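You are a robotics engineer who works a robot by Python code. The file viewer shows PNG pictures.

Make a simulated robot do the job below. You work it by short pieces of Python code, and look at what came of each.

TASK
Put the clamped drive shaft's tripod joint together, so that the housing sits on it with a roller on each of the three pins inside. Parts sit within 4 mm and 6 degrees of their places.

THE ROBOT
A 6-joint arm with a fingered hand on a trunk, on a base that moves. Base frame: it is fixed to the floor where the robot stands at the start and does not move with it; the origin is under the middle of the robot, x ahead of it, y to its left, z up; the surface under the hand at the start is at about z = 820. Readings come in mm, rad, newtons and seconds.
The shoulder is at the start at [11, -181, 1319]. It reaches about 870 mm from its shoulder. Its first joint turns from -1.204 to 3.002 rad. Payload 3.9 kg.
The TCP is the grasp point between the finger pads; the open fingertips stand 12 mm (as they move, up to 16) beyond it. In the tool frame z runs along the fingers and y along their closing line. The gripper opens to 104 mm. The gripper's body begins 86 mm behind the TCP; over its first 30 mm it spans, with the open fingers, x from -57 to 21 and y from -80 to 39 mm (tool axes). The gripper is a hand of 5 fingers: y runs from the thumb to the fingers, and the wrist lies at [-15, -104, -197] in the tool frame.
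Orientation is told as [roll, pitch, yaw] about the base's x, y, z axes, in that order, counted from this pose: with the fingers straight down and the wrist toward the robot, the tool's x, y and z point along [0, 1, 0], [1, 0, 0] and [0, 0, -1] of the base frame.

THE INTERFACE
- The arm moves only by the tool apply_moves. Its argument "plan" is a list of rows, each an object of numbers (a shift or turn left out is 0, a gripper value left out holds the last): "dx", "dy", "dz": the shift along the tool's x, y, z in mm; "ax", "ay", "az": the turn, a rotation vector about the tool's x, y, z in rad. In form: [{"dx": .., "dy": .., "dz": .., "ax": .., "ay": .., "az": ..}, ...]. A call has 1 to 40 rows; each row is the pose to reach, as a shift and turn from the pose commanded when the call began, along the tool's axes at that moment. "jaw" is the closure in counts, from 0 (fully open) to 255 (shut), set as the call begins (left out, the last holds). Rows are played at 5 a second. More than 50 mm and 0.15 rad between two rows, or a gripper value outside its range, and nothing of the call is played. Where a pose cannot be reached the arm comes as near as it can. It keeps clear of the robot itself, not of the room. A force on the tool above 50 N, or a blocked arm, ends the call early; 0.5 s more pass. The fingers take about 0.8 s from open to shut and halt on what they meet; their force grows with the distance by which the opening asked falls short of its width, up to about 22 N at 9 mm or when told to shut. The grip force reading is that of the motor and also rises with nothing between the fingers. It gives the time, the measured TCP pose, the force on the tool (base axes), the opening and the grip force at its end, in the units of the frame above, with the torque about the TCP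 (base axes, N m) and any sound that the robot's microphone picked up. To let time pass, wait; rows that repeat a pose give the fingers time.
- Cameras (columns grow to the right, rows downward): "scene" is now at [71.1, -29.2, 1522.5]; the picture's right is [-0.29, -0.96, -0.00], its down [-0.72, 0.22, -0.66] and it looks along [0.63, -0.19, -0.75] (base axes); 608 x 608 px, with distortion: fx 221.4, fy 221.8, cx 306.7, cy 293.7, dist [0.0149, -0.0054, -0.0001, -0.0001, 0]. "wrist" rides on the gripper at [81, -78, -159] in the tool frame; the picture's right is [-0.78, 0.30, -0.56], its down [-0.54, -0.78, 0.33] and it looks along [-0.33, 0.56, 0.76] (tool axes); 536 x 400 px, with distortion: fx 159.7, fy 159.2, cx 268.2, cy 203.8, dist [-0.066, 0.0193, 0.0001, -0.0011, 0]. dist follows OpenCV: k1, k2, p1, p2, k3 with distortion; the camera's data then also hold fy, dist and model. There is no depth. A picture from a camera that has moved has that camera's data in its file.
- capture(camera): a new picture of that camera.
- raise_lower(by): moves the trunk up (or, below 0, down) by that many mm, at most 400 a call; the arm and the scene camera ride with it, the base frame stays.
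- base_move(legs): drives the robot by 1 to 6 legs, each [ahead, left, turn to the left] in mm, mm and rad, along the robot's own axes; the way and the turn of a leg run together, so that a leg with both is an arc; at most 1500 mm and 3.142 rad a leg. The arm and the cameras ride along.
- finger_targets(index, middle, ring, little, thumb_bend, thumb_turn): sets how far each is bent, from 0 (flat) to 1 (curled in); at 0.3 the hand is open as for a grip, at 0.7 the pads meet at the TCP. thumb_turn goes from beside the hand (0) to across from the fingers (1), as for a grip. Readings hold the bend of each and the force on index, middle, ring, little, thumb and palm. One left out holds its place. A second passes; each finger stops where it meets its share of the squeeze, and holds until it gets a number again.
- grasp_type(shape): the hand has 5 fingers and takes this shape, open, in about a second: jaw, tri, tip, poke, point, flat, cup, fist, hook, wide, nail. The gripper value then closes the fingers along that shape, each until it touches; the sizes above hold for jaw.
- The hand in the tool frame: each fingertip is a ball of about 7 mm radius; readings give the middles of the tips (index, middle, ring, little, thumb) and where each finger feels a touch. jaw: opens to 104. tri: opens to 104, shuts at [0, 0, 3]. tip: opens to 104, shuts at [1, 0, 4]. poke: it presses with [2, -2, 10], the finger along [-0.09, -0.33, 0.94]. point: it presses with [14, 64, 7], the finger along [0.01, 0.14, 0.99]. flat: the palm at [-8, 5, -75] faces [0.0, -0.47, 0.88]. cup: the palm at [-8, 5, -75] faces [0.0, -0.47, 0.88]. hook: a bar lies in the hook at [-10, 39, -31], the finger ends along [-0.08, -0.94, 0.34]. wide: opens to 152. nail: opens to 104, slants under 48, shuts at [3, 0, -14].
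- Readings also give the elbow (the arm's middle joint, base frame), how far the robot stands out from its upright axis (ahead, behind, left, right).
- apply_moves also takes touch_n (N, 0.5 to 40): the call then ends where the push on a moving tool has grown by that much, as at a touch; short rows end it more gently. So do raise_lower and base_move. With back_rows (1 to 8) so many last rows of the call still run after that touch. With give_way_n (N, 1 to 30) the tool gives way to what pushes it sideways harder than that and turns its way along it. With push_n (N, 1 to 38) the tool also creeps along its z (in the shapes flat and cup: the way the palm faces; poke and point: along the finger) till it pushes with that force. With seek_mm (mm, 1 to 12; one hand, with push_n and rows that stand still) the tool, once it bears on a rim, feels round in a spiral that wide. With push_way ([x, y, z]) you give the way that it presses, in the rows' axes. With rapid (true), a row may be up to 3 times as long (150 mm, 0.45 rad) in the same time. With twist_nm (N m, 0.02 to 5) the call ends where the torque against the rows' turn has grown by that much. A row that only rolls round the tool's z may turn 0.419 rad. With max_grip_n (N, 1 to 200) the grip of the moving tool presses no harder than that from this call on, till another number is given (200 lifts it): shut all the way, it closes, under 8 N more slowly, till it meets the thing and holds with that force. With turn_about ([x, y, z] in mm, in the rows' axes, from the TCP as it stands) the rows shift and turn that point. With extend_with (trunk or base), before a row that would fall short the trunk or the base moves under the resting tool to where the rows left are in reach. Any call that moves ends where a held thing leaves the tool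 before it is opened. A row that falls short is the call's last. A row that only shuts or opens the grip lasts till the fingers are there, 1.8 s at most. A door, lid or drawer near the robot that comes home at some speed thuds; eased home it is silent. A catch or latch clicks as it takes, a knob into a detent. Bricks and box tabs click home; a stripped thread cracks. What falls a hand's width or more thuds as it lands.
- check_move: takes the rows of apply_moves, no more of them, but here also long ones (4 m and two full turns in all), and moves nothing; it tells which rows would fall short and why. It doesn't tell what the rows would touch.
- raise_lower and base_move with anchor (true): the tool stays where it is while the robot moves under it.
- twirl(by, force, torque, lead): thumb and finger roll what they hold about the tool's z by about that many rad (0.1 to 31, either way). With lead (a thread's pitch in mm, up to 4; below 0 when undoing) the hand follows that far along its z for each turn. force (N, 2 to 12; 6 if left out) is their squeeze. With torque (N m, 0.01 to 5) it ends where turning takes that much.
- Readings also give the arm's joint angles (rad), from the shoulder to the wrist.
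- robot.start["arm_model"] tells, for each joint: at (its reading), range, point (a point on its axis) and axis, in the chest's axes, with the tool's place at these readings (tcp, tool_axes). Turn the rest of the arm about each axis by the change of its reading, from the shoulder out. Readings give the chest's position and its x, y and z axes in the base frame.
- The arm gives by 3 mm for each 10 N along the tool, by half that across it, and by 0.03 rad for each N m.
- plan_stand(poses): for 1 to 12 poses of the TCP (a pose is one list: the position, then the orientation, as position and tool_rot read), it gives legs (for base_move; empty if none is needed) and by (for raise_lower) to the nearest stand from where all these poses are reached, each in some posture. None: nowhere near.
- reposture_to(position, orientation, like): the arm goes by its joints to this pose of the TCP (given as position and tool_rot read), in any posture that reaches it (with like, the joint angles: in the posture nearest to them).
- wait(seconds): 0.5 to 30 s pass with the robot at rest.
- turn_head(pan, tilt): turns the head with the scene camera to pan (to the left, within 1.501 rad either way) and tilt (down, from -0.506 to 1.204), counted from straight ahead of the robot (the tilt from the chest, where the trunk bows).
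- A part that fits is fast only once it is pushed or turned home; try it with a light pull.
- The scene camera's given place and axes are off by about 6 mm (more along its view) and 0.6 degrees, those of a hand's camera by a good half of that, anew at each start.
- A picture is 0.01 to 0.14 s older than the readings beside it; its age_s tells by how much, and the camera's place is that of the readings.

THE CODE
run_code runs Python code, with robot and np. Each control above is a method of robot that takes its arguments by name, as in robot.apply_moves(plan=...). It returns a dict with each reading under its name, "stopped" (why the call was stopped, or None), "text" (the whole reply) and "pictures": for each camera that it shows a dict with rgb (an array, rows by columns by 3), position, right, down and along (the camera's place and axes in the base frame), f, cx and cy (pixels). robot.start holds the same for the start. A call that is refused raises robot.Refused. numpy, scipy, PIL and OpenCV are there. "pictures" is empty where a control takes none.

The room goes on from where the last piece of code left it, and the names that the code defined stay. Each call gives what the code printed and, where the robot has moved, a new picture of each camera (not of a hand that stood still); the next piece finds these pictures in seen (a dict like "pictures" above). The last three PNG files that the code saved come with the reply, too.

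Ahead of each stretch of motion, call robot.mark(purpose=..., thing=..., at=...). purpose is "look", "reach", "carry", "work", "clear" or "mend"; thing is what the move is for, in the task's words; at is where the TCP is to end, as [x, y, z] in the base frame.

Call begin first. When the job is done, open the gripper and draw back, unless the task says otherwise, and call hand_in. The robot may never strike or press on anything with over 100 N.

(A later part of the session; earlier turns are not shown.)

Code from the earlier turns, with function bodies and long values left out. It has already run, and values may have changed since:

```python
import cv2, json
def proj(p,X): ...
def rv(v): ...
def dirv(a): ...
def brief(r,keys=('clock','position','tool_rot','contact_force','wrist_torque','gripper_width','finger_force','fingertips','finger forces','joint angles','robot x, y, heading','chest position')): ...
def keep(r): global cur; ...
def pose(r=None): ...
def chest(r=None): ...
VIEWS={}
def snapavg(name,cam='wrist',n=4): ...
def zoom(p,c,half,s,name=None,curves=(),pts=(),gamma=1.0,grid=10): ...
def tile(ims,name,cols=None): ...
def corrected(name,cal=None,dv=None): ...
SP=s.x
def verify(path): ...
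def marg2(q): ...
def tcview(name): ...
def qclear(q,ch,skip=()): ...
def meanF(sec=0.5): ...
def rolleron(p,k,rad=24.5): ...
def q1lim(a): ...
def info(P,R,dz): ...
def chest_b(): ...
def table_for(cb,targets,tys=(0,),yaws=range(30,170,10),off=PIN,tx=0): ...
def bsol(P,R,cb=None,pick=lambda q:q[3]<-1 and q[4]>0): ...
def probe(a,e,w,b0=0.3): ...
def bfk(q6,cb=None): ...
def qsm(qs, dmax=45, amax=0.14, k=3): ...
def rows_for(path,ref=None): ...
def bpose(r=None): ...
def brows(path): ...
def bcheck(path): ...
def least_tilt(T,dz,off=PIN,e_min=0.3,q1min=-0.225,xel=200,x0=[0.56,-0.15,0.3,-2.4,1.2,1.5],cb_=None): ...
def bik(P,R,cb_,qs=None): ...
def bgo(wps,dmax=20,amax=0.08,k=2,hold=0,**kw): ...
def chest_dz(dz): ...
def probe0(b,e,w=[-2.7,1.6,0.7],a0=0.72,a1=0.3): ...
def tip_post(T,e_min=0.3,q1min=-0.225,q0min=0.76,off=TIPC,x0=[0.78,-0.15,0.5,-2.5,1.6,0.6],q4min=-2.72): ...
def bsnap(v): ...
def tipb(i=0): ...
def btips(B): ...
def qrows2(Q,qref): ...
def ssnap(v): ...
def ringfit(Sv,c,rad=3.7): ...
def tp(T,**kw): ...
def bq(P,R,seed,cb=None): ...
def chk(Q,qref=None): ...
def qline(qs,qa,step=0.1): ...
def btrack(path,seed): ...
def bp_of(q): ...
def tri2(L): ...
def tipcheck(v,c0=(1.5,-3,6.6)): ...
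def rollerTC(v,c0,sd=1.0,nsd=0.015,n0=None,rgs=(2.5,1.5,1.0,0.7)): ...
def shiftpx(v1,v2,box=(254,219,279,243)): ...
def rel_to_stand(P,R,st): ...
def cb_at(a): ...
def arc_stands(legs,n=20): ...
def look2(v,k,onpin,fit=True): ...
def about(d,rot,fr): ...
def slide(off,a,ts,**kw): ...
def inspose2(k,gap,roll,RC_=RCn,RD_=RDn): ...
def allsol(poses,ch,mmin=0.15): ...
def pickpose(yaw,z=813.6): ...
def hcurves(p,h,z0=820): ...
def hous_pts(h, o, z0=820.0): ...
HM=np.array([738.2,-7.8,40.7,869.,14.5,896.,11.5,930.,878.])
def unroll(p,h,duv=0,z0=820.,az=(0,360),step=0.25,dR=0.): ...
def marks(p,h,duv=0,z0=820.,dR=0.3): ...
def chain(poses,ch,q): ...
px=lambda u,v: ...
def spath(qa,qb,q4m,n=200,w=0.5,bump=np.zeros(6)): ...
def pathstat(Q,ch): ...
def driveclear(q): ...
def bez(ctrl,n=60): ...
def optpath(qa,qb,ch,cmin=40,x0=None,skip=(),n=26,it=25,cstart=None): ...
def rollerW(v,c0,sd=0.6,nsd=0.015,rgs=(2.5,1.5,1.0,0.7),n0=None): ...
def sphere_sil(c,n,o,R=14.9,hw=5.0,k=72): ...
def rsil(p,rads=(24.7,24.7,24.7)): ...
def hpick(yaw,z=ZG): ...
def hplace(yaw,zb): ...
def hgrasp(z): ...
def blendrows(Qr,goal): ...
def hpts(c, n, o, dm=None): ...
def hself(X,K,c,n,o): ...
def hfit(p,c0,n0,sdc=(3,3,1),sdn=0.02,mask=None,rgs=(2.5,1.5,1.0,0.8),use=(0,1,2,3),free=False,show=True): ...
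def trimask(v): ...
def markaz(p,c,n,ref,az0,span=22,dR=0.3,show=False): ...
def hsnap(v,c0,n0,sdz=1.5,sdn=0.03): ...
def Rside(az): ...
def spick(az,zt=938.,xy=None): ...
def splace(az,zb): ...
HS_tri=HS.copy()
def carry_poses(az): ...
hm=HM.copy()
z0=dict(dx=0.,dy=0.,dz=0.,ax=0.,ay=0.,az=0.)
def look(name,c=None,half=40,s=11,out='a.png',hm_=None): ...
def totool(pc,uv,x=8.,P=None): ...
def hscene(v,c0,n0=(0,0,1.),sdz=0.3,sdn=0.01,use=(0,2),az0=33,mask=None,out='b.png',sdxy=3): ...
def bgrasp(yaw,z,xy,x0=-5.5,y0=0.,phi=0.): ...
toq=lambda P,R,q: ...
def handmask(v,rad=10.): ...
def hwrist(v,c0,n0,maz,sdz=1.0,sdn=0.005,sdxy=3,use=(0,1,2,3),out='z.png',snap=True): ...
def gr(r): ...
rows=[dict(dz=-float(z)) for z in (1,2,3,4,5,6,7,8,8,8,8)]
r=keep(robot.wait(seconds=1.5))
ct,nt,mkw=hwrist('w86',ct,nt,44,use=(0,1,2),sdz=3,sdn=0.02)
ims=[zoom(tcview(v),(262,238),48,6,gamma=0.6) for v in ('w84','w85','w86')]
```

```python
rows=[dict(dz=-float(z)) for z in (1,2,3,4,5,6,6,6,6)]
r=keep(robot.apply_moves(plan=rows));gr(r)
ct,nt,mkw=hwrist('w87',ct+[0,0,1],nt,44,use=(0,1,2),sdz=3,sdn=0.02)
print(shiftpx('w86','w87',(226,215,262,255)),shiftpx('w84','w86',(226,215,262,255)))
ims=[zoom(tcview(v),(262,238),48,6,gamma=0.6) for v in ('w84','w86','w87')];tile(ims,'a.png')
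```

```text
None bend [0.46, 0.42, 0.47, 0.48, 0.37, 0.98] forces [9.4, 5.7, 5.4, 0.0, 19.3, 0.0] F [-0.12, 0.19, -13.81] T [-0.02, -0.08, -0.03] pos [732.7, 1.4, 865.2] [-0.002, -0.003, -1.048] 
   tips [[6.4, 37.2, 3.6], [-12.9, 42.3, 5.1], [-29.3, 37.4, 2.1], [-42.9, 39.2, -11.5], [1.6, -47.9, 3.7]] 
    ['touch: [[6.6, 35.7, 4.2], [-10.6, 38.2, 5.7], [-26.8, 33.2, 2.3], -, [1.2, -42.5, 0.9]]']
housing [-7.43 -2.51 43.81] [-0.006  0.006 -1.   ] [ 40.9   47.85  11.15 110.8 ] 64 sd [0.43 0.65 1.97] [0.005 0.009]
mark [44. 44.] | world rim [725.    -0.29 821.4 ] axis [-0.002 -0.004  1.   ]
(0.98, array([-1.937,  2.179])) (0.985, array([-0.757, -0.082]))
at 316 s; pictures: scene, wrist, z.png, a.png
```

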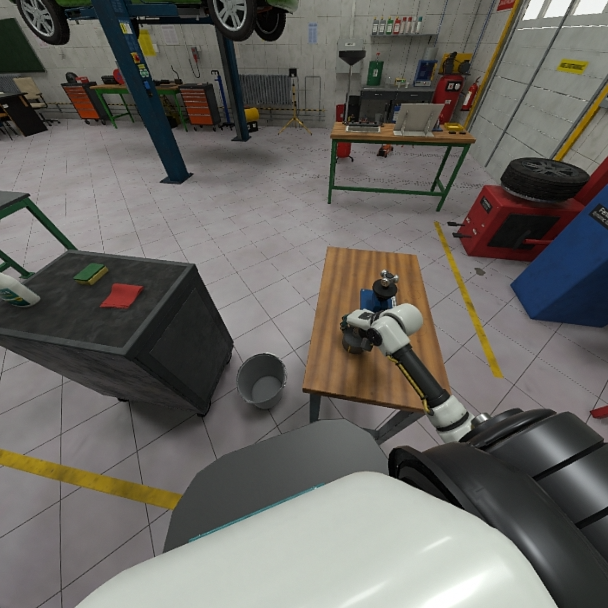

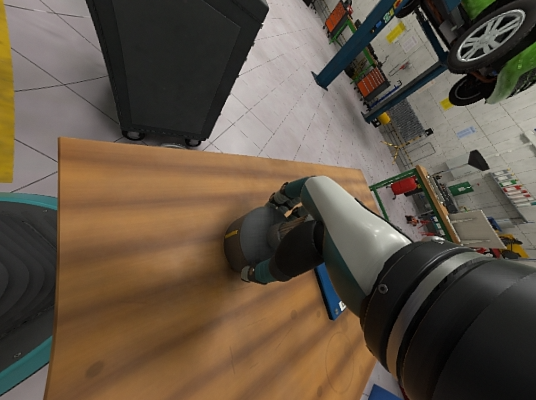

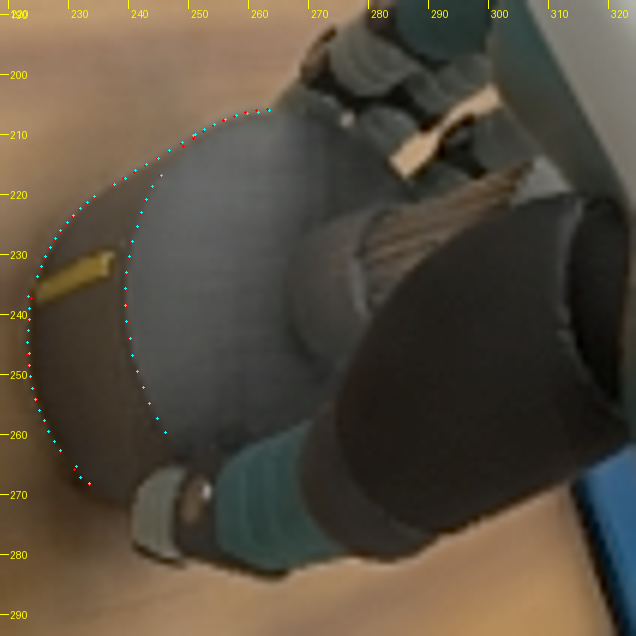

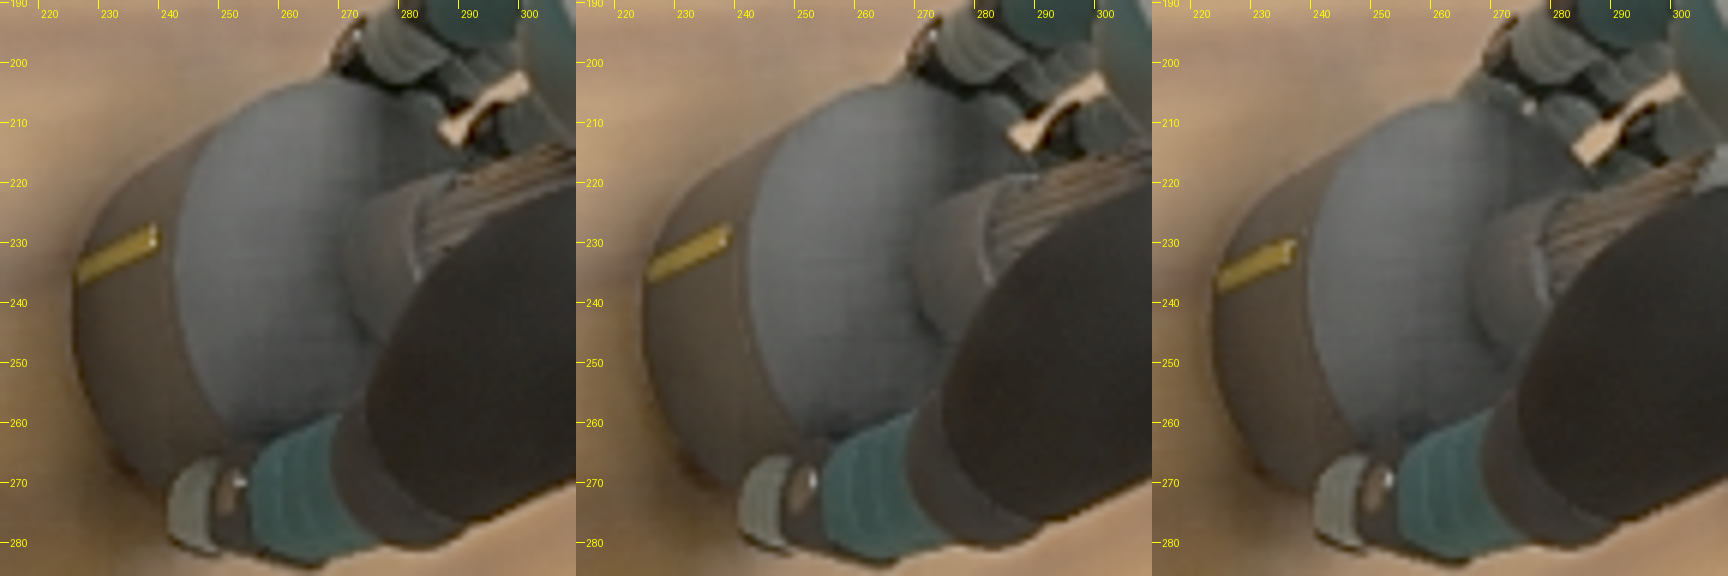

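```python
robot.mark(purpose='mend',thing='housing',at=[float(v) for v in pose()[0]])
r=keep(robot.finger_targets(thumb_bend=0.6));gr(r);print(r['finger_force'])
r=keep(robot.wait(seconds=1.0));gr(r)
ct,nt,mkw=hwrist('w88',ct,nt,44,use=(0,1,2),sdz=1,sdn=0.02)
print(shiftpx('w87','w88',(226,215,262,255)))
```

```text
None bend [0.48, 0.44, 0.49, 0.48, 0.4, 0.98] forces [7.9, 4.9, 3.3, 0.0, 13.6, 0.0] F [1.15, -0.37, -9.23] T [-0.13, -0.06, 0.05] pos [733.3, 1.8, 868.2] [-0.002, -0.005, -1.046] 
   tips [[5.7, 36.2, 4.3], [-11.8, 40.3, 6.9], [-28.0, 34.8, 1.5], [-42.9, 39.2, -11.5], [2.2, -49.8, 1.9]] 
    ['touch: [[4.9, 32.0, 4.5], [-11.8, 35.4, 6.2], [-27.8, 30.7, 2.7], -, [-0.1, -45.2, 1.5]]']
14.7
None bend [0.48, 0.44, 0.48, 0.48, 0.4, 0.98] forces [8.0, 5.1, 3.6, 0.0, 13.2, 0.1] F [1.68, -1.11, -5.35] T [-0.09, -0.04, 0.05] pos [733.3, 1.9, 868.2] [-0.003, -0.005, -1.048] 
   tips [[5.7, 36.2, 4.3], [-11.8, 40.3, 6.9], [-28.2, 34.8, 2.2], [-42.9, 39.2, -11.5], [2.2, -49.8, 1.9]] 
    ['touch: [[4.6, 33.1, 4.7], [-12.6, 34.2, 6.2], [-26.8, 31.5, 3.1], -, [-0.4, -45.0, 2.4]]']
housing [-7.94 -5.57 44.56] [ 0.002  0.003 -1.   ] [ 40.9   47.85  11.15 110.8 ] 67 sd [0.28 0.44 1.12] [0.005 0.007]
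mark [44.6 44.6] | world rim [723.63   2.5  823.64] axis [0.003 0.004 1.   ]
(0.982, array([-1.435,  2.826]))
at 318 s; pictures: scene, wrist, z.png
```

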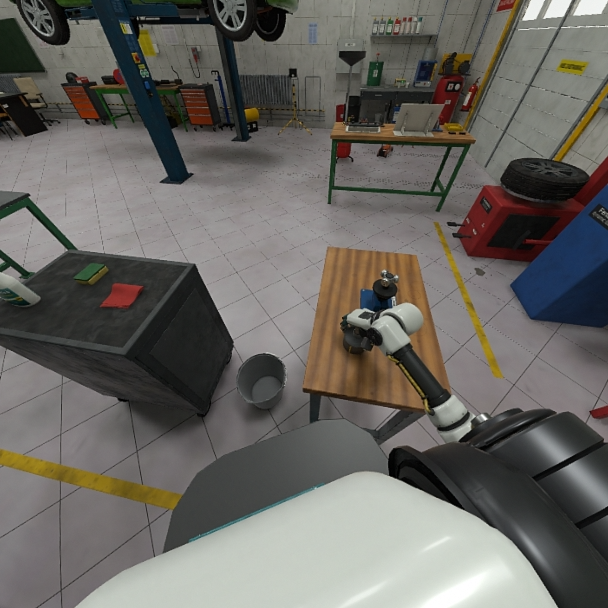

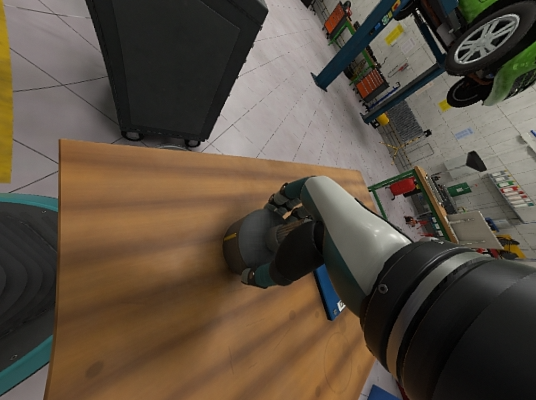

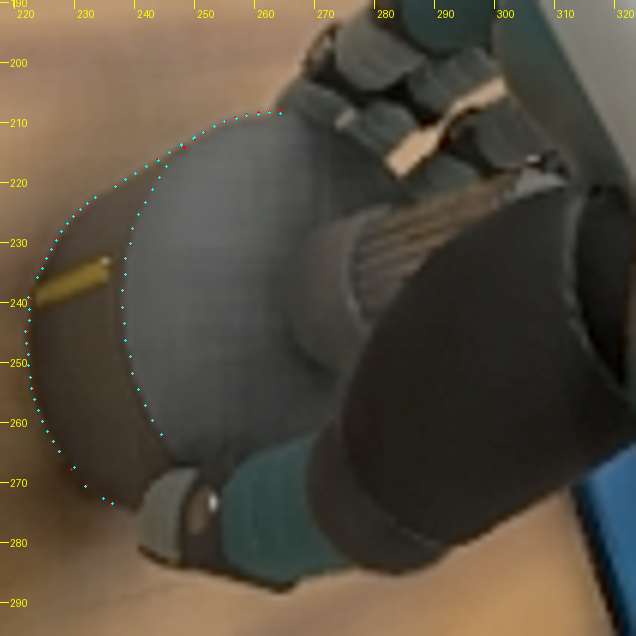

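```python
Pm,Rm=pose()
ct,nt,mkw=hwrist('w88',Rm.T@(np.r_[723.5,2.5,820]-Pm),Rm.T@[0,0,1.],44.5,use=(0,1,2),sdz=0.5,sdn=0.004,snap=False)
HC=(Pm+Rm@ct)[:2];hm[:2]=HC;HOUS=np.r_[HC,820]
goal=bgrasp(-62,853.5,HC,x0=-9.1,y0=-1.0,phi=10.);print(goal[0],Pm)
ch=chest();Q,mm=chain([goal,bgrasp(-62,950,HC,-9.1,-1,10),bgrasp(-63,1050,(HC+SP[:2])/2,-9.1,-1,10),bgrasp(-65,1050,SP[:2],-9.1,-1,10),bgrasp(-65,978,SP[:2],-9.1,-1,10)],ch,np.array(cur['joint angles']));print(np.round(Q,2),marg2(np.array(Q)).round(2))
dA=cv2.Rodrigues(goal[1]@Rm.T)[0].ravel()
P1=np.r_[HC,868.]   # turn about the housing's axis point at the shoulder
path=[(Pm-[0,0,1.5],Rm)]*2
for t in (0.15,0.35,0.55,0.75,0.9,1.0):
    path.append((Pm+(goal[0]+[0,0,6]-Pm)*t,rv(dA*t)@Rm))
for dz in (4.5,3,1.5,0): path.append((goal[0]+[0,0,dz],goal[1]))
rows=rows_for(path);print(robot.check_move(plan=rows)['text'])
```

```text
housing [-8.65 -4.37 48.07] [-0.002  0.006 -1.   ] [ 40.9   47.85  11.15 110.8 ] 68 sd [0.17 0.27 0.48] [0.003 0.004]
mark [45.  44.9] | world rim [723.62   1.09 820.14] axis [ 0.002 -0.001  1.   ]
[732.      4.413 855.08 ] [733.3   1.9 868.2]
[[-0.18  0.6   0.    1.96  0.85 -1.09 -0.12]
 [-0.2   0.9   0.    2.19  0.97 -1.09  0.17]
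 [ 0.12  1.13  0.    1.97  1.33 -1.19  0.09]
 [ 0.51  0.88  0.    1.5   1.2  -1.46 -0.24]
 [ 0.43  0.8   0.    1.41  1.15 -1.34 -0.35]] [0.48 0.43 0.65 0.55 0.66]
every row is in reach
fingertips at the last pose, as now bent (base frame): [[753.0, -24.0, 854.0], [740.0, -36.0, 849.0], [722.0, -40.0, 850.0], [711.0, -50.0, 861.0], [708.0, 49.0, 855.0]]
at 318 s; pictures: scene, wrist, z.png
```

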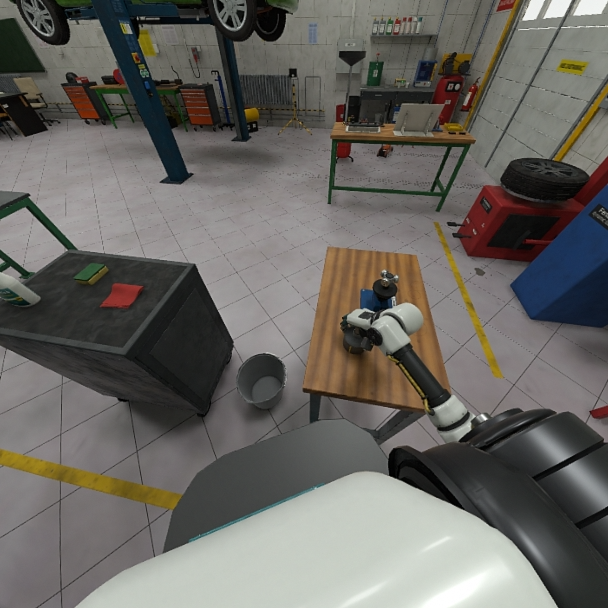

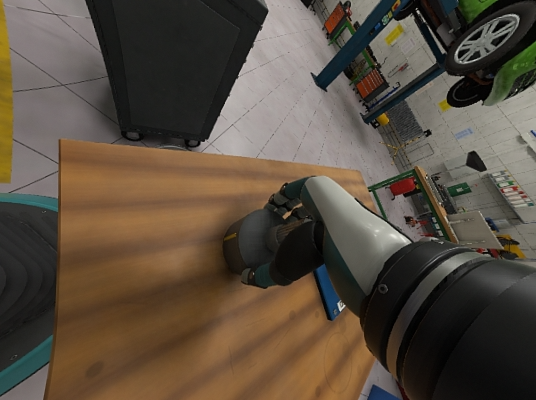

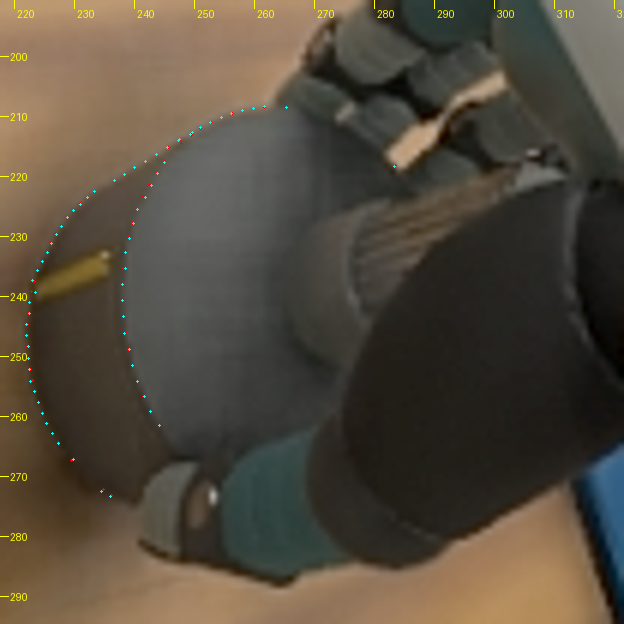

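```python
robot.mark(purpose='mend',thing='housing',at=[float(v) for v in goal[0]])
r=keep(robot.apply_moves(plan=rows[:8],jaw=0));brief(r)
Pm,Rm=pose();ct,nt,mkw=hwrist('w89',Rm.T@(np.r_[HC,820]-Pm),Rm.T@[0,0,1.],45,use=(0,1,2),sdz=0.5,sdn=0.004)
HC=(Pm+Rm@ct)[:2];goal=bgrasp(-62,853.0,HC,x0=-9.1,y0=-1.0,phi=10.);print(goal[0]-Pm)
if r['stopped'] is None and np.linalg.norm(r['contact_force'])<2:
    d=Rm.T@(goal[0]-Pm)
    r=keep(robot.apply_moves(plan=[dict(zip(('dx','dy','dz'),map(float,d*k/7))) for k in range(1,8)],touch_n=2.5));gr(r)
Pm,Rm=pose();ct,nt,mkw=hwrist('w90',Rm.T@(np.r_[HC,820]-Pm),Rm.T@[0,0,1.],45,use=(0,1,2),sdz=0.5,sdn=0.004)
```

```text
stopped: None | clock: 320.3 | position: [730.0, 4.5, 862.7] | tool_rot: [0.178, 0.006, -1.082] | contact_force: [-0.1, -0.3, -0.1] | wrist_torque: [0.02, 0.03, -0.02] | gripper_width: 95.1 | finger_force: 0.1 | fingertips: [[6.0, 58.3, 3.3], [-11.0, 59.0, 4.0], [-28.2, 60.2, -0.2], [-42.4, 57.1, -19.4], [0.2, -60.0, 2.0]] | finger forces: [0.1, 0.1, 0.1, 0.0, 0.0, 0.0] | joint angles: [-0.176, 0.623, 0.0, 1.986, 0.853, -1.108, -0.091] | robot x, y, heading: [972.1, 423.9, -1.439] | chest position: [965.0, 456.5, 1316.3]
housing [-15.52  -0.06  40.89] [ 0.178 -0.005 -0.984] [ 40.9   47.85  11.15 110.8 ] 76 sd [0.18 0.25 0.42] [0.003 0.004]
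mark [44.9 44.9] | world rim [722.75   1.   819.71] axis [ 0.001 -0.     1.   ]
[ 1.136 -0.171 -8.12 ]
None bend [0.31, 0.3, 0.3, 0.3, 0.35, 0.97] forces [0.0, 0.0, 0.0, 0.1, 0.0, 1.3] F [0.6, -1.0, -0.1] T [0.08, -0.02, 0.03] pos [731.4, 4.8, 855.9] [0.179, 0.004, -1.081] 
   tips [[6.0, 58.3, 3.3], [-11.0, 59.0, 4.0], [-28.2, 60.2, -0.2], [-42.4, 57.1, -19.4], [0.2, -60.0, 2.0]] 
    []
housing [-15.42   0.22  33.72] [ 0.179 -0.003 -0.984] [ 40.9   47.85  11.15 110.8 ] 74 sd [0.18 0.26 0.43] [0.003 0.004]
mark [45.1 45.2] | world rim [723.34   0.42 819.98] axis [ 0.001 -0.     1.   ]
at 327 s; pictures: scene, wrist, z.png
```

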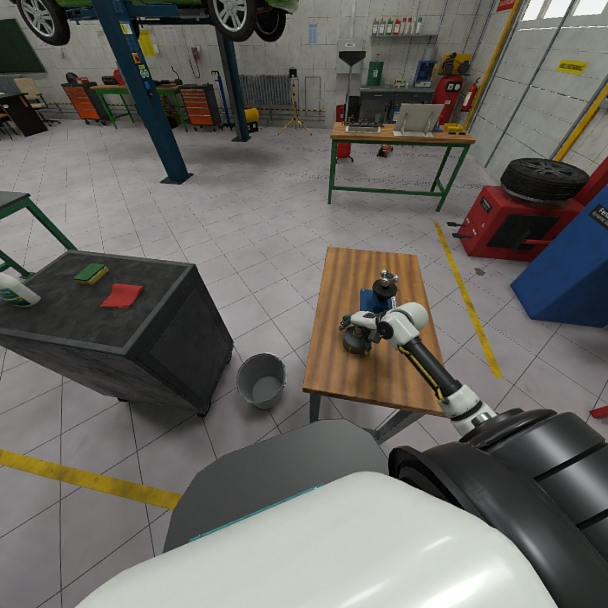

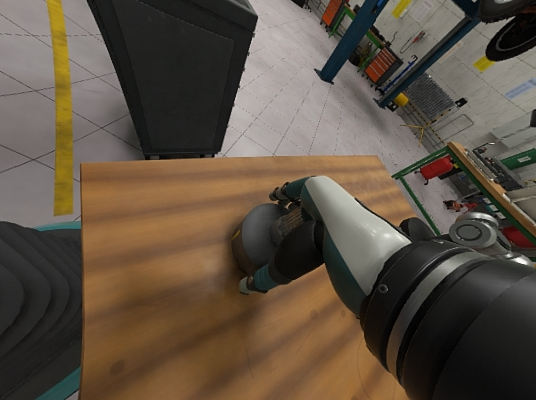

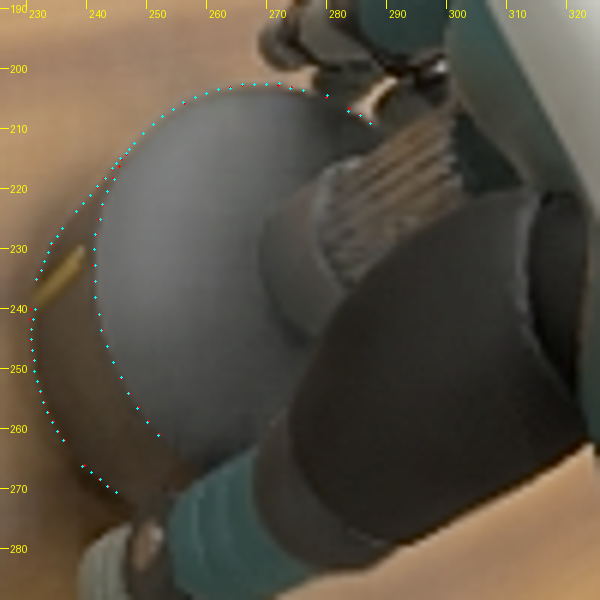

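```python
robot.mark(purpose='reach',thing='housing',at=[float(v) for v in pose()[0]])
r=keep(robot.apply_moves(plan=[z0]*11,jaw=255));gr(r);print(r['finger_force'])
ct,nt,mkw=hwrist('w91',ct,nt,45,use=(0,1,2),sdz=0.5,sdn=0.006)
```

```text
None bend [0.44, 0.41, 0.44, 0.47, 0.41, 0.99] forces [10.0, 6.0, 3.5, 0.1, 20.6, 1.9] F [0.58, -0.54, 0.69] T [0.04, 0.01, 0.08] pos [733.6, 5.2, 855.4] [0.178, 0.004, -1.079] 
   tips [[5.5, 41.3, 4.0], [-10.9, 44.3, 4.2], [-27.0, 40.7, -0.2], [-42.1, 39.0, -12.1], [0.1, -45.8, 3.2]] 
    ['touch: [[4.9, 36.3, 3.9], [-11.2, 39.8, 3.8], [-26.9, 36.0, 0.5], -, [-0.8, -41.7, 1.5]]']
22.0
housing [-15.64   0.46  33.6 ] [ 0.181 -0.005 -0.984] [ 40.9   47.85  11.15 110.8 ] 62 sd [0.21 0.35 0.49] [0.004 0.005]
mark [45.  45.1] | world rim [725.42   0.46 819.56] axis [0.003 0.003 1.   ]
at 332 s; pictures: scene, wrist, z.png
```

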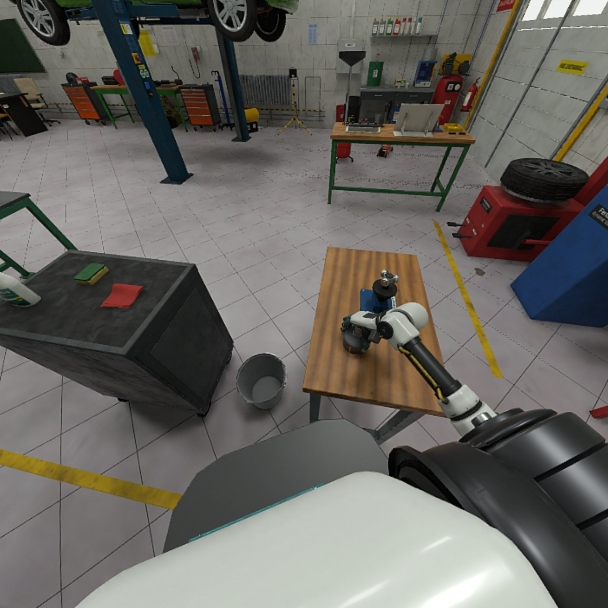

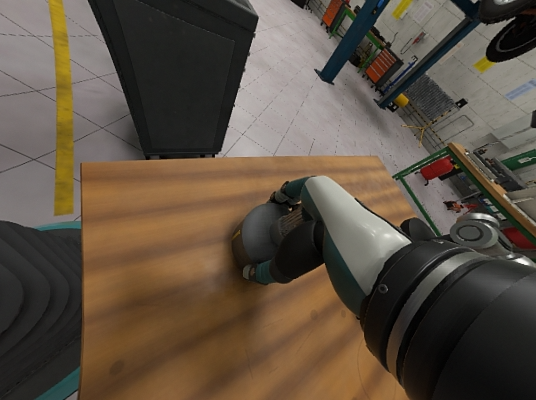

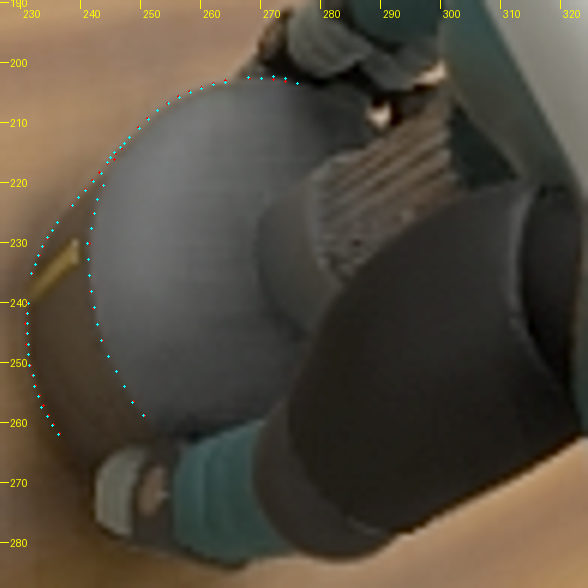

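```python
r=keep(robot.finger_targets(ring=0.7,little=0.7));gr(r)
r=keep(robot.wait(seconds=1.0));gr(r)
ct,nt,mkw=hwrist('w92',ct,nt,45,use=(0,1,2),sdz=0.5,sdn=0.006);print(shiftpx('w91','w92',(232,215,275,255)))
```

```text
None bend [0.44, 0.42, 0.46, 0.62, 0.4, 0.99] forces [9.9, 5.6, 5.2, 4.1, 22.2, 0.8] F [0.84, -0.73, 0.48] T [-0.04, 0.01, 0.18] pos [732.3, 3.7, 855.2] [0.178, 0.002, -1.078] 
   tips [[5.9, 40.1, 3.9], [-10.9, 44.3, 4.2], [-28.1, 39.2, 0.5], [-48.4, 15.3, -10.7], [0.9, -47.9, 3.1]] 
    ['touch: [[5.2, 36.8, 3.9], [-11.4, 39.0, 3.8], [-25.8, 35.4, 1.2], [-45.8, 13.5, -10.3], [-0.1, -42.3, 0.8]]']
None bend [0.44, 0.42, 0.46, 0.64, 0.4, 0.99] forces [9.6, 5.5, 5.3, 4.4, 21.8, 0.7] F [0.78, -2.12, 0.49] T [-0.01, 0.0, 0.18] pos [732.3, 3.7, 855.1] [0.179, 0.002, -1.075] 
   tips [[5.9, 40.1, 3.9], [-10.9, 44.3, 4.2], [-28.1, 39.2, 0.5], [-49.2, 13.8, -11.5], [0.9, -47.9, 3.1]] 
    ['touch: [[4.9, 35.3, 3.8], [-11.0, 39.3, 3.5], [-25.3, 34.5, 0.9], [-45.9, 11.6, -10.0], [-0.3, -41.9, 1.8]]']
housing [-15.19  -0.53  33.49] [ 0.179 -0.004 -0.984] [ 40.9   47.85  11.15 110.8 ] 64 sd [0.2  0.33 0.48] [0.004 0.005]
mark [44.8 44.8] | world rim [724.11  -0.05 819.44] axis [-0.     0.002  1.   ]
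(0.994, array([-0.508,  0.368]))
at 334 s; pictures: scene, wrist, z.png
```

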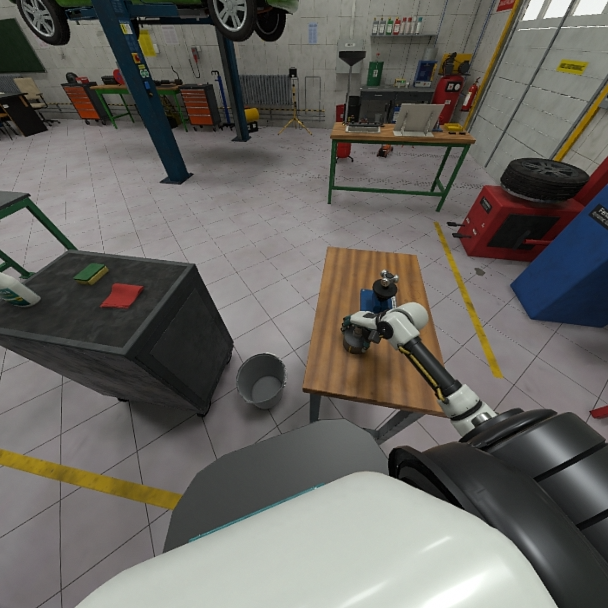

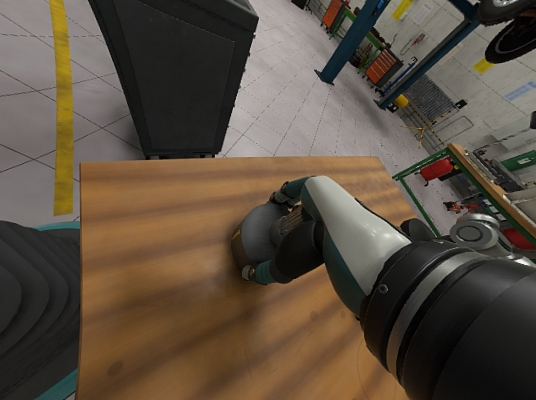

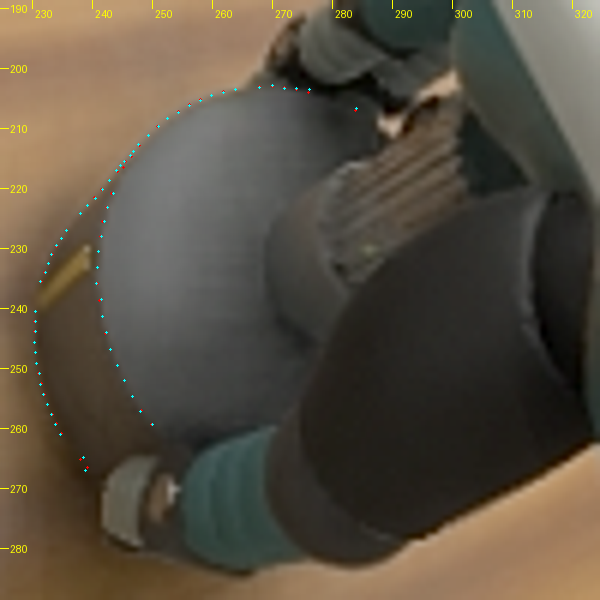

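```python
def upward(hs,**kw):
    Rm=pose()[1];u=Rm.T@np.array([0,0,1.])
    r=keep(robot.apply_moves(plan=[dict(zip(('dx','dy','dz'),map(float,u*h))) for h in hs],**kw));gr(r);return r
robot.mark(purpose='carry',thing='housing',at=[732.,4.,865.])
r=upward((1.5,3,4.5,6,7,8,9,10,10,10,10))
ct,nt,mkw=hwrist('w93',ct-nt*1.5,nt,45,use=(0,1,2),sdz=2,sdn=0.015);print(shiftpx('w92','w93',(232,215,275,255)))
```

```text
None bend [0.45, 0.42, 0.46, 0.65, 0.4, 0.98] forces [9.9, 5.3, 5.3, 3.9, 21.6, 0.4] F [-0.03, 0.09, -14.87] T [0.05, -0.11, 0.02] pos [731.4, 4.6, 857.8] [0.183, 0.006, -1.081] 
   tips [[5.9, 40.1, 3.9], [-11.6, 43.4, 4.2], [-28.9, 38.0, 1.0], [-50.0, 12.2, -10.8], [1.3, -46.8, 3.6]] 
    ['touch: [[5.1, 36.6, 3.6], [-11.3, 37.7, 4.4], [-26.9, 35.0, 1.4], [-46.3, 10.8, -10.7], [0.8, -42.4, 0.9]]']
housing [-14.94  -1.39  35.41] [ 0.166  0.013 -0.986] [ 40.9   47.85  11.15 110.8 ] 65 sd [0.29 0.59 0.94] [0.006 0.009]
mark [43.6 43.7] | world rim [723.36   2.14 820.27] axis [-0.006 -0.024  1.   ]
(0.994, array([-0.383,  0.032]))
at 336 s; pictures: scene, wrist, z.png
```

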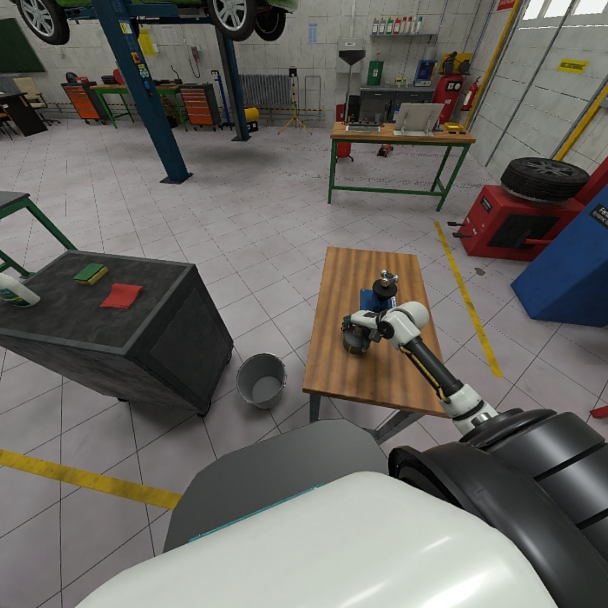

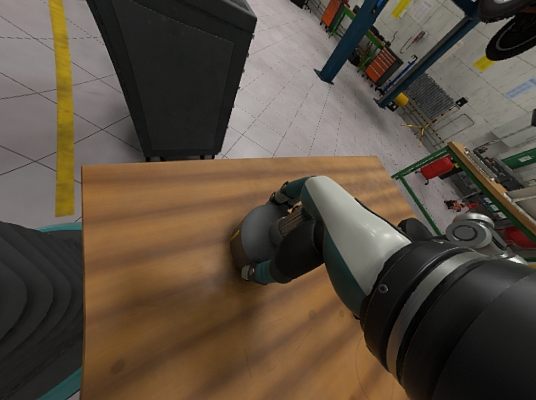

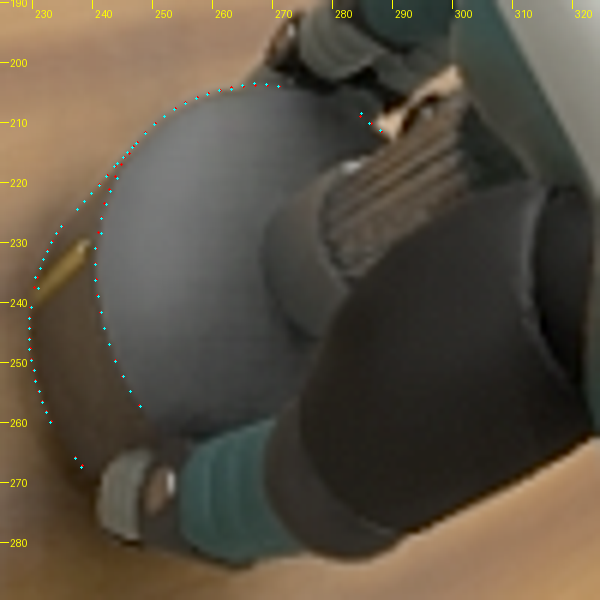

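```python
r=upward((0.7,2,3.5,5,6.5,7.5,8,8,8,8))
ct,nt,mkw=hwrist('w94',ct,nt,44,use=(0,1,2),sdz=2,sdn=0.015);print(shiftpx('w93','w94',(232,215,275,255)))
ims=[zoom(tcview(v),(266,238),48,6,gamma=0.6) for v in ('w92','w93','w94')];tile(ims,'a.png')
```

```text
None bend [0.45, 0.42, 0.46, 0.65, 0.4, 0.98] forces [9.9, 5.3, 5.4, 3.9, 21.6, 0.4] F [-0.06, -0.03, -15.18] T [-0.02, -0.15, -0.01] pos [733.7, 4.8, 872.4] [0.178, 0.002, -1.08] 
   tips [[5.9, 40.1, 3.9], [-11.6, 43.4, 4.2], [-28.9, 38.0, 1.0], [-50.0, 12.2, -10.8], [1.3, -46.8, 3.6]] 
    ['touch: [[5.4, 35.7, 3.5], [-11.5, 37.9, 4.0], [-26.4, 34.3, 1.0], [-45.8, 11.3, -11.0], [0.9, -42.2, 0.7]]']
housing [-14.93  -1.67  35.59] [ 0.165  0.02  -0.986] [ 40.9   47.85  11.15 110.8 ] 62 sd [0.32 0.61 0.96] [0.005 0.009]
mark [43.5 43.6] | world rim [725.47   2.39 834.73] axis [-0.    -0.025  1.   ]
(0.99, array([-0.062,  0.193]))
at 339 s; pictures: scene, wrist, z.png, a.png
```

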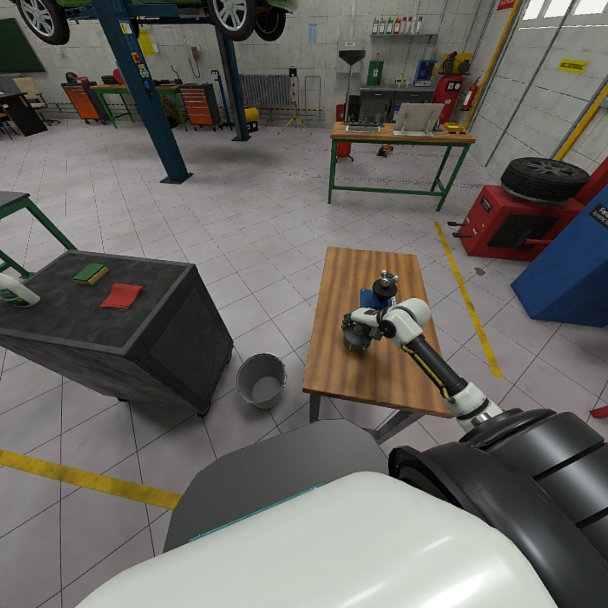

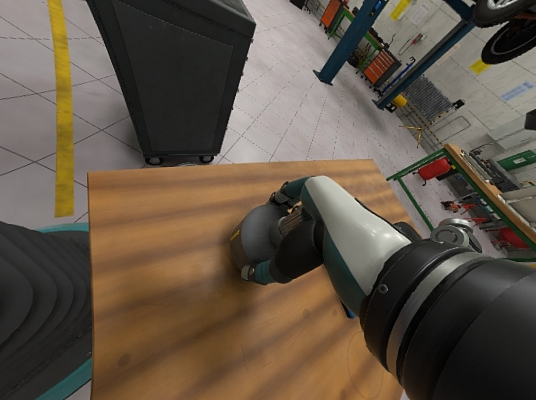

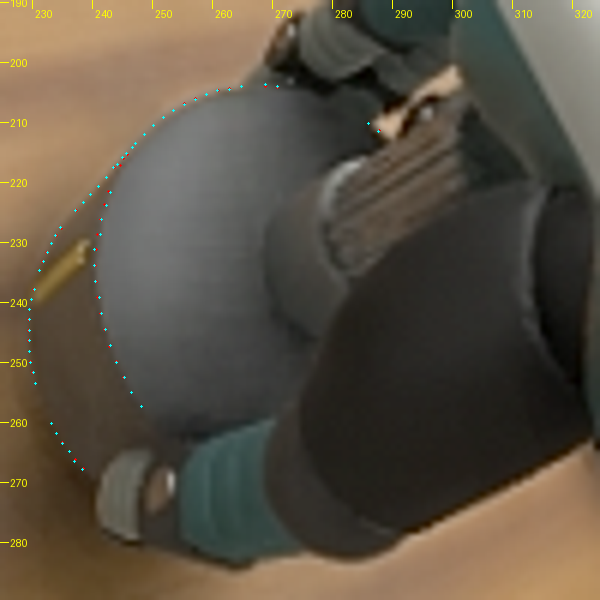

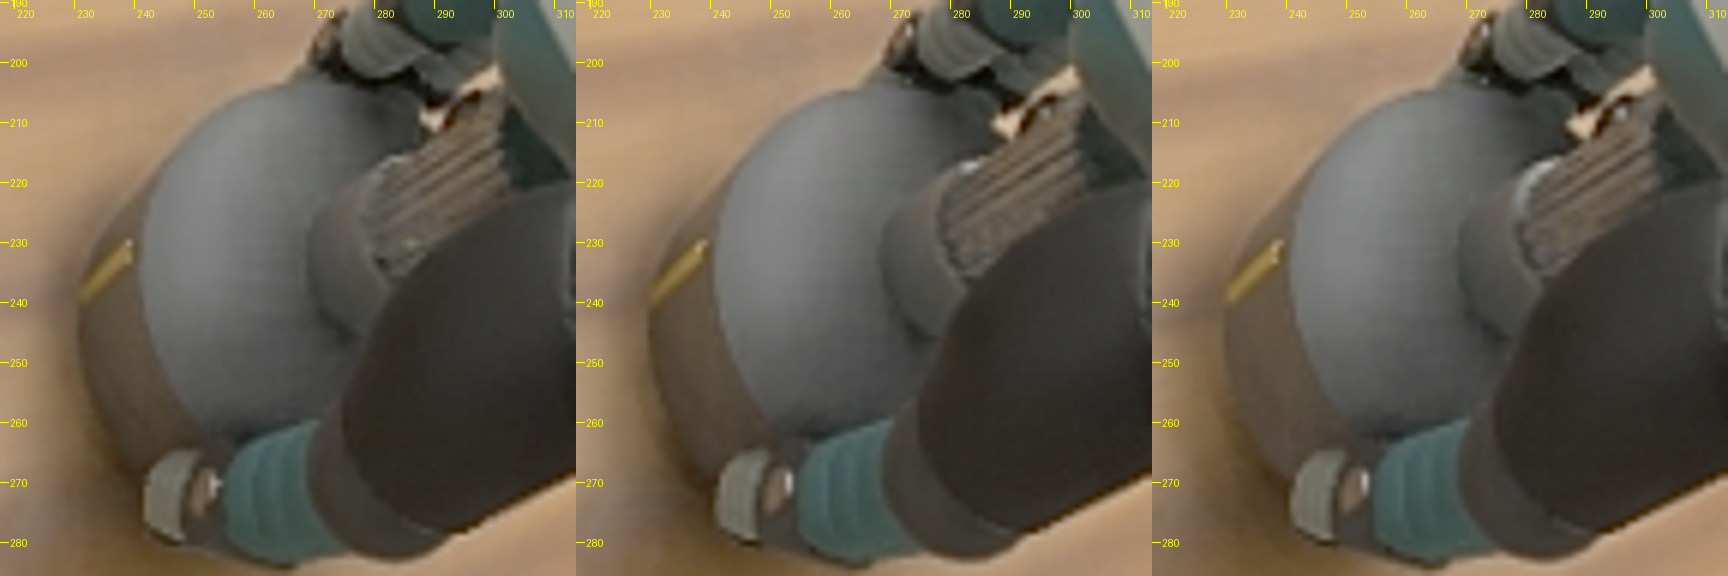

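```python
ct94,nt94=ct.copy(),nt.copy()
for v in ('w90','w91','w92','w93','w94'):
    P_,R_=VIEWS[v]['tcp'];hwrist(v,[-15.2,-0.5,34.5],[0.175,0,-0.984],44,use=(0,1,2),sdz=4,sdn=0.04,snap=False)
snapavg('s84','scene',10);pc=corrected('s84');Pm,Rm=pose()
c,n,mk=hscene('s84',Pm+Rm@ct94,Rm@nt94,sdz=0.7,sdn=0.03,use=(0,1,2),az0=44)
hm2=HM.copy();hm2[:2]=c[:2];hm2[[3,5,7,8]]+=c[2]-820
zoom(pc,proj(pc,c+[0,0,50])[0],36,12,'a.png',gamma=0.6)
```

```text
housing [-15.55   0.17  33.96] [ 0.181  0.002 -0.984] [ 40.9   47.85  11.15 110.8 ] 76 sd [0.27 0.43 0.77] [0.006 0.009]
mark [45.  45.2] | world rim [723.24   0.43 819.71] axis [ 0.005 -0.004  1.   ]
housing [-15.38   0.08  32.42] [ 0.182 -0.009 -0.983] [ 40.9   47.85  11.15 110.8 ] 64 sd [0.36 0.76 1.27] [0.006 0.011]
mark [44.8 44.9] | world rim [725.29   0.82 820.77] axis [0.002 0.006 1.   ]
housing [-15.06  -0.73  33.08] [ 0.178 -0.004 -0.984] [ 40.9   47.85  11.15 110.8 ] 64 sd [0.36 0.69 1.26] [0.006 0.01 ]
mark [44.8 44.8] | world rim [724.07   0.16 819.87] axis [-0.001  0.002  1.   ]
housing [-14.94  -1.44  35.41] [ 0.166  0.015 -0.986] [ 40.9   47.85  11.15 110.8 ] 65 sd [0.31 0.64 1.06] [0.006 0.01 ]
mark [43.6 43.7] | world rim [723.34   2.19 820.27] axis [-0.005 -0.026  1.   ]
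housing [-14.96  -1.71  35.64] [ 0.166  0.021 -0.986] [ 40.9   47.85  11.15 110.8 ] 61 sd [0.35 0.68 1.08] [0.006 0.01 ]
mark [43.5 43.6] | world rim [725.44   2.41 834.67] axis [ 0.001 -0.026  1.   ]
housing [724.54   1.98 834.99] [-0.005 -0.022  1.   ] [ 40.9   47.85  11.15 110.8 ] 94 sd [0.49 0.7  0.75] [0.011 0.013]
mark [42.5 42.9] | rim in tool [-15.9  -1.8  35.2] axis in tool [ 0.162  0.015 -0.987]
at 339 s; pictures: z.png, b.png, a.png
```

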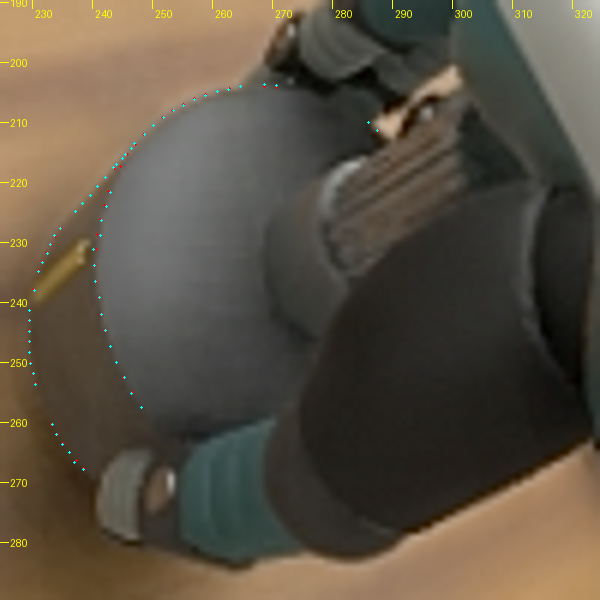

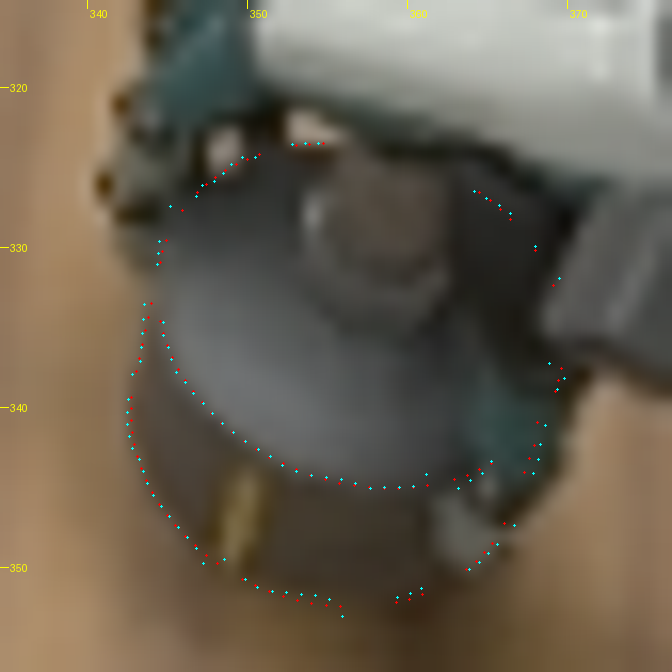

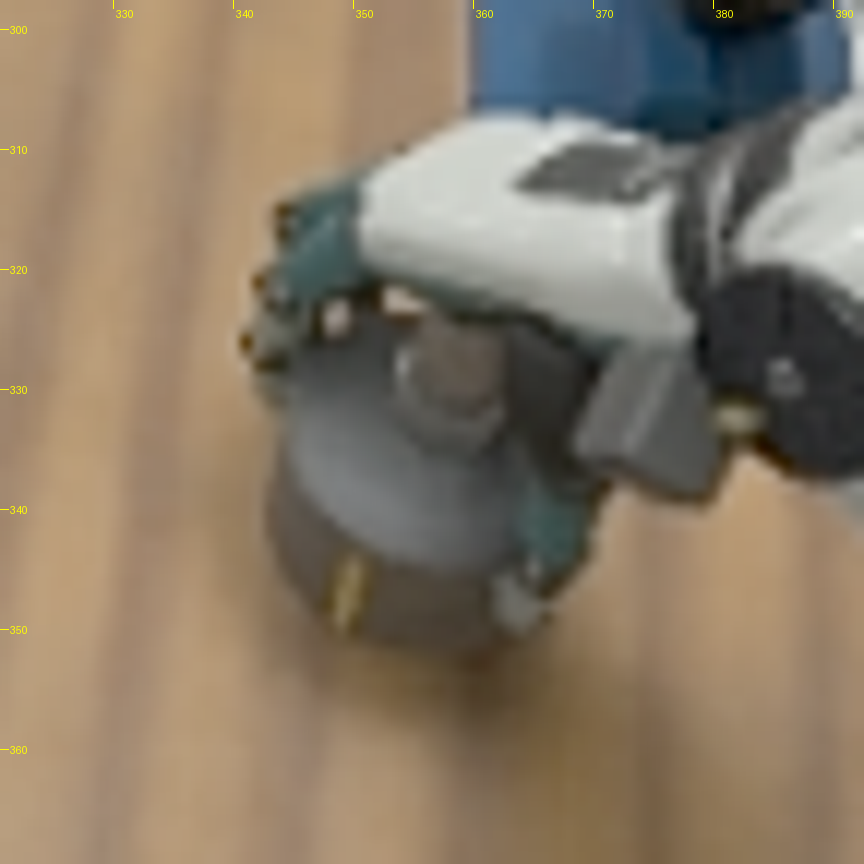

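```python
CT=np.array([-15.1,-1.6,35.5]);NT=np.array([0.165,0.018,-0.986]);NT/=np.linalg.norm(NT)
Pm,Rm=pose();n_w=Rm@NT;e1=np.array([1.,0,0]);e1-=n_w*(e1@n_w);e1/=np.linalg.norm(e1);e2=np.cross(n_w,e1)
MT=Rm.T@(np.cos(np.radians(43.4))*e1+np.sin(np.radians(43.4))*e2)
def hpose(c,maz=41.3,CT_=None,NT_=None,MT_=None):
    CT_=CT if CT_ is None else CT_;NT_=NT if NT_ is None else NT_;MT_=MT if MT_ is None else MT_
    A=np.c_[MT_,np.cross(NT_,MT_),NT_];d=dirv(maz);B=np.c_[d,np.cross([0,0,1.],d),[0,0,1.]];R=B@A.T
    return np.array(c)-R@CT_,R
HS_jaw=np.r_[HS_tri[11:24],[[6,40,4,9],[-11,43,4,9],[-29,38,1,9],[-50,12,-11,9],[1,-47,4,10],[7,58,-25,11],[-11,60,-25,11],[-29,58,-28,11],[-48,38,-35,11],[-46,35,-60,12],[0,-52,-25,13],[0,-50,-60,20]]]
ring_=np.array([CT+NT*h+41*(np.cos(a)*MT+np.sin(a)*np.cross(NT,MT)) for h in (0,24,48) for a in np.linspace(0,2*np.pi,24,endpoint=False)])
HS=np.r_[HS_jaw,np.c_[ring_,np.zeros(len(ring_))]];HOUS=None
c0=Pm+Rm@CT;cE=np.r_[SP[:2],1012.];dxy=np.r_[(cE-c0)[:2],0]
B=bez([c0,c0+[0,0,75]+dxy*0.03,c0+[0,0,215]+dxy*0.2,cE+[0,0,14]-dxy*0.28,cE],400)
s=np.r_[0,np.cumsum(np.linalg.norm(np.diff(B,axis=0),axis=1))];N=38
v=np.minimum(1,np.minimum((np.arange(N)+0.6)/9,(N-np.arange(N)-0.4)/7));v=np.convolve(np.r_[0,v,0],[.25,.5,.25],'valid');sn=np.cumsum(v)/v.sum()*s[-1]
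C=np.array([np.interp(sn,s,B[:,i]) for i in range(3)]).T
RE=hpose(cE)[1];dA=cv2.Rodrigues(RE@Rm.T)[0].ravel();print('turn',dA.round(3),'length',s[-1].round())
path=[]
for k in range(N):
    w_=np.clip(sn[k]/s[-1]*1.3,0,1);w_=w_*w_*(3-2*w_);R=rv(dA*w_)@Rm;path.append((C[k]-R@CT,R))
PP=np.r_[[Pm],[Pm],[p for p,R in path],[path[-1][0]]];acc=np.diff(PP,2,axis=0)*25/1000
print('max step',np.linalg.norm(np.diff(PP,axis=0),axis=1).max().round(1),'acc up max',acc[:,2].max().round(3),'lat',np.linalg.norm(acc[:,:2],axis=1).max().round(3))
Q=verify(path);ch=chest();print(C.round(0)[::3]);print([qclear(q,ch,skip=('table',))[:2] for q in Q[::2]])
```

```text
turn [-0.023  0.002 -0.037] length 321.0
max step 10.6 acc up max 0.029 lat 0.038
model ok True 38 38 margins [0.97 1.04 1.21 1.54 0.58 2.74] min|q5| 0.98 max step 0.05 end [ 0.49  0.89  0.    1.51  1.22 -1.43 -0.26]
every row is in reach
fingertips at the last pose, as now bent (base frame): [[611.0, -172.0, 1048.0], [597.0, -182.0, 1045.0], [578.0, -186.0, 1045.0], [547.0, -173.0, 1053.0], [569.0, -96.0, 1047.0]]
[[ 725.    2.  836.]
 [ 725.    2.  845.]
 [ 723.   -0.  864.]
 [ 718.   -5.  893.]
 [ 711.  -12.  924.]
 [ 702.  -21.  953.]
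 [ 689.  -34.  979.]
 [ 672.  -51. 1000.]
 [ 652.  -71. 1014.]
 [ 630.  -93. 1020.]
 [ 607. -116. 1019.]
 [ 590. -133. 1015.]
 [ 581. -141. 1012.]]
[(63.3, 'plate'), (63.1, 'plate'), (63.7, 'plate'), (66.7, 'plate'), (74.0, 'plate'), (85.5, 'plate'), (88.4, 'spider'), (81.9, 'spider'), (77.9, 'spider'), (72.3, 'spider'), (63.7, 'spider'), (49.2, 'spider'), (37.4, 'spider'), (31.8, 'spider'), (32.7, 'spider'), (31.4, 'spider'), (28.4, 'spider'), (25.8, 'spider'), (25.2, 'spider')]
at 339 s; pictures: scene, wrist
```

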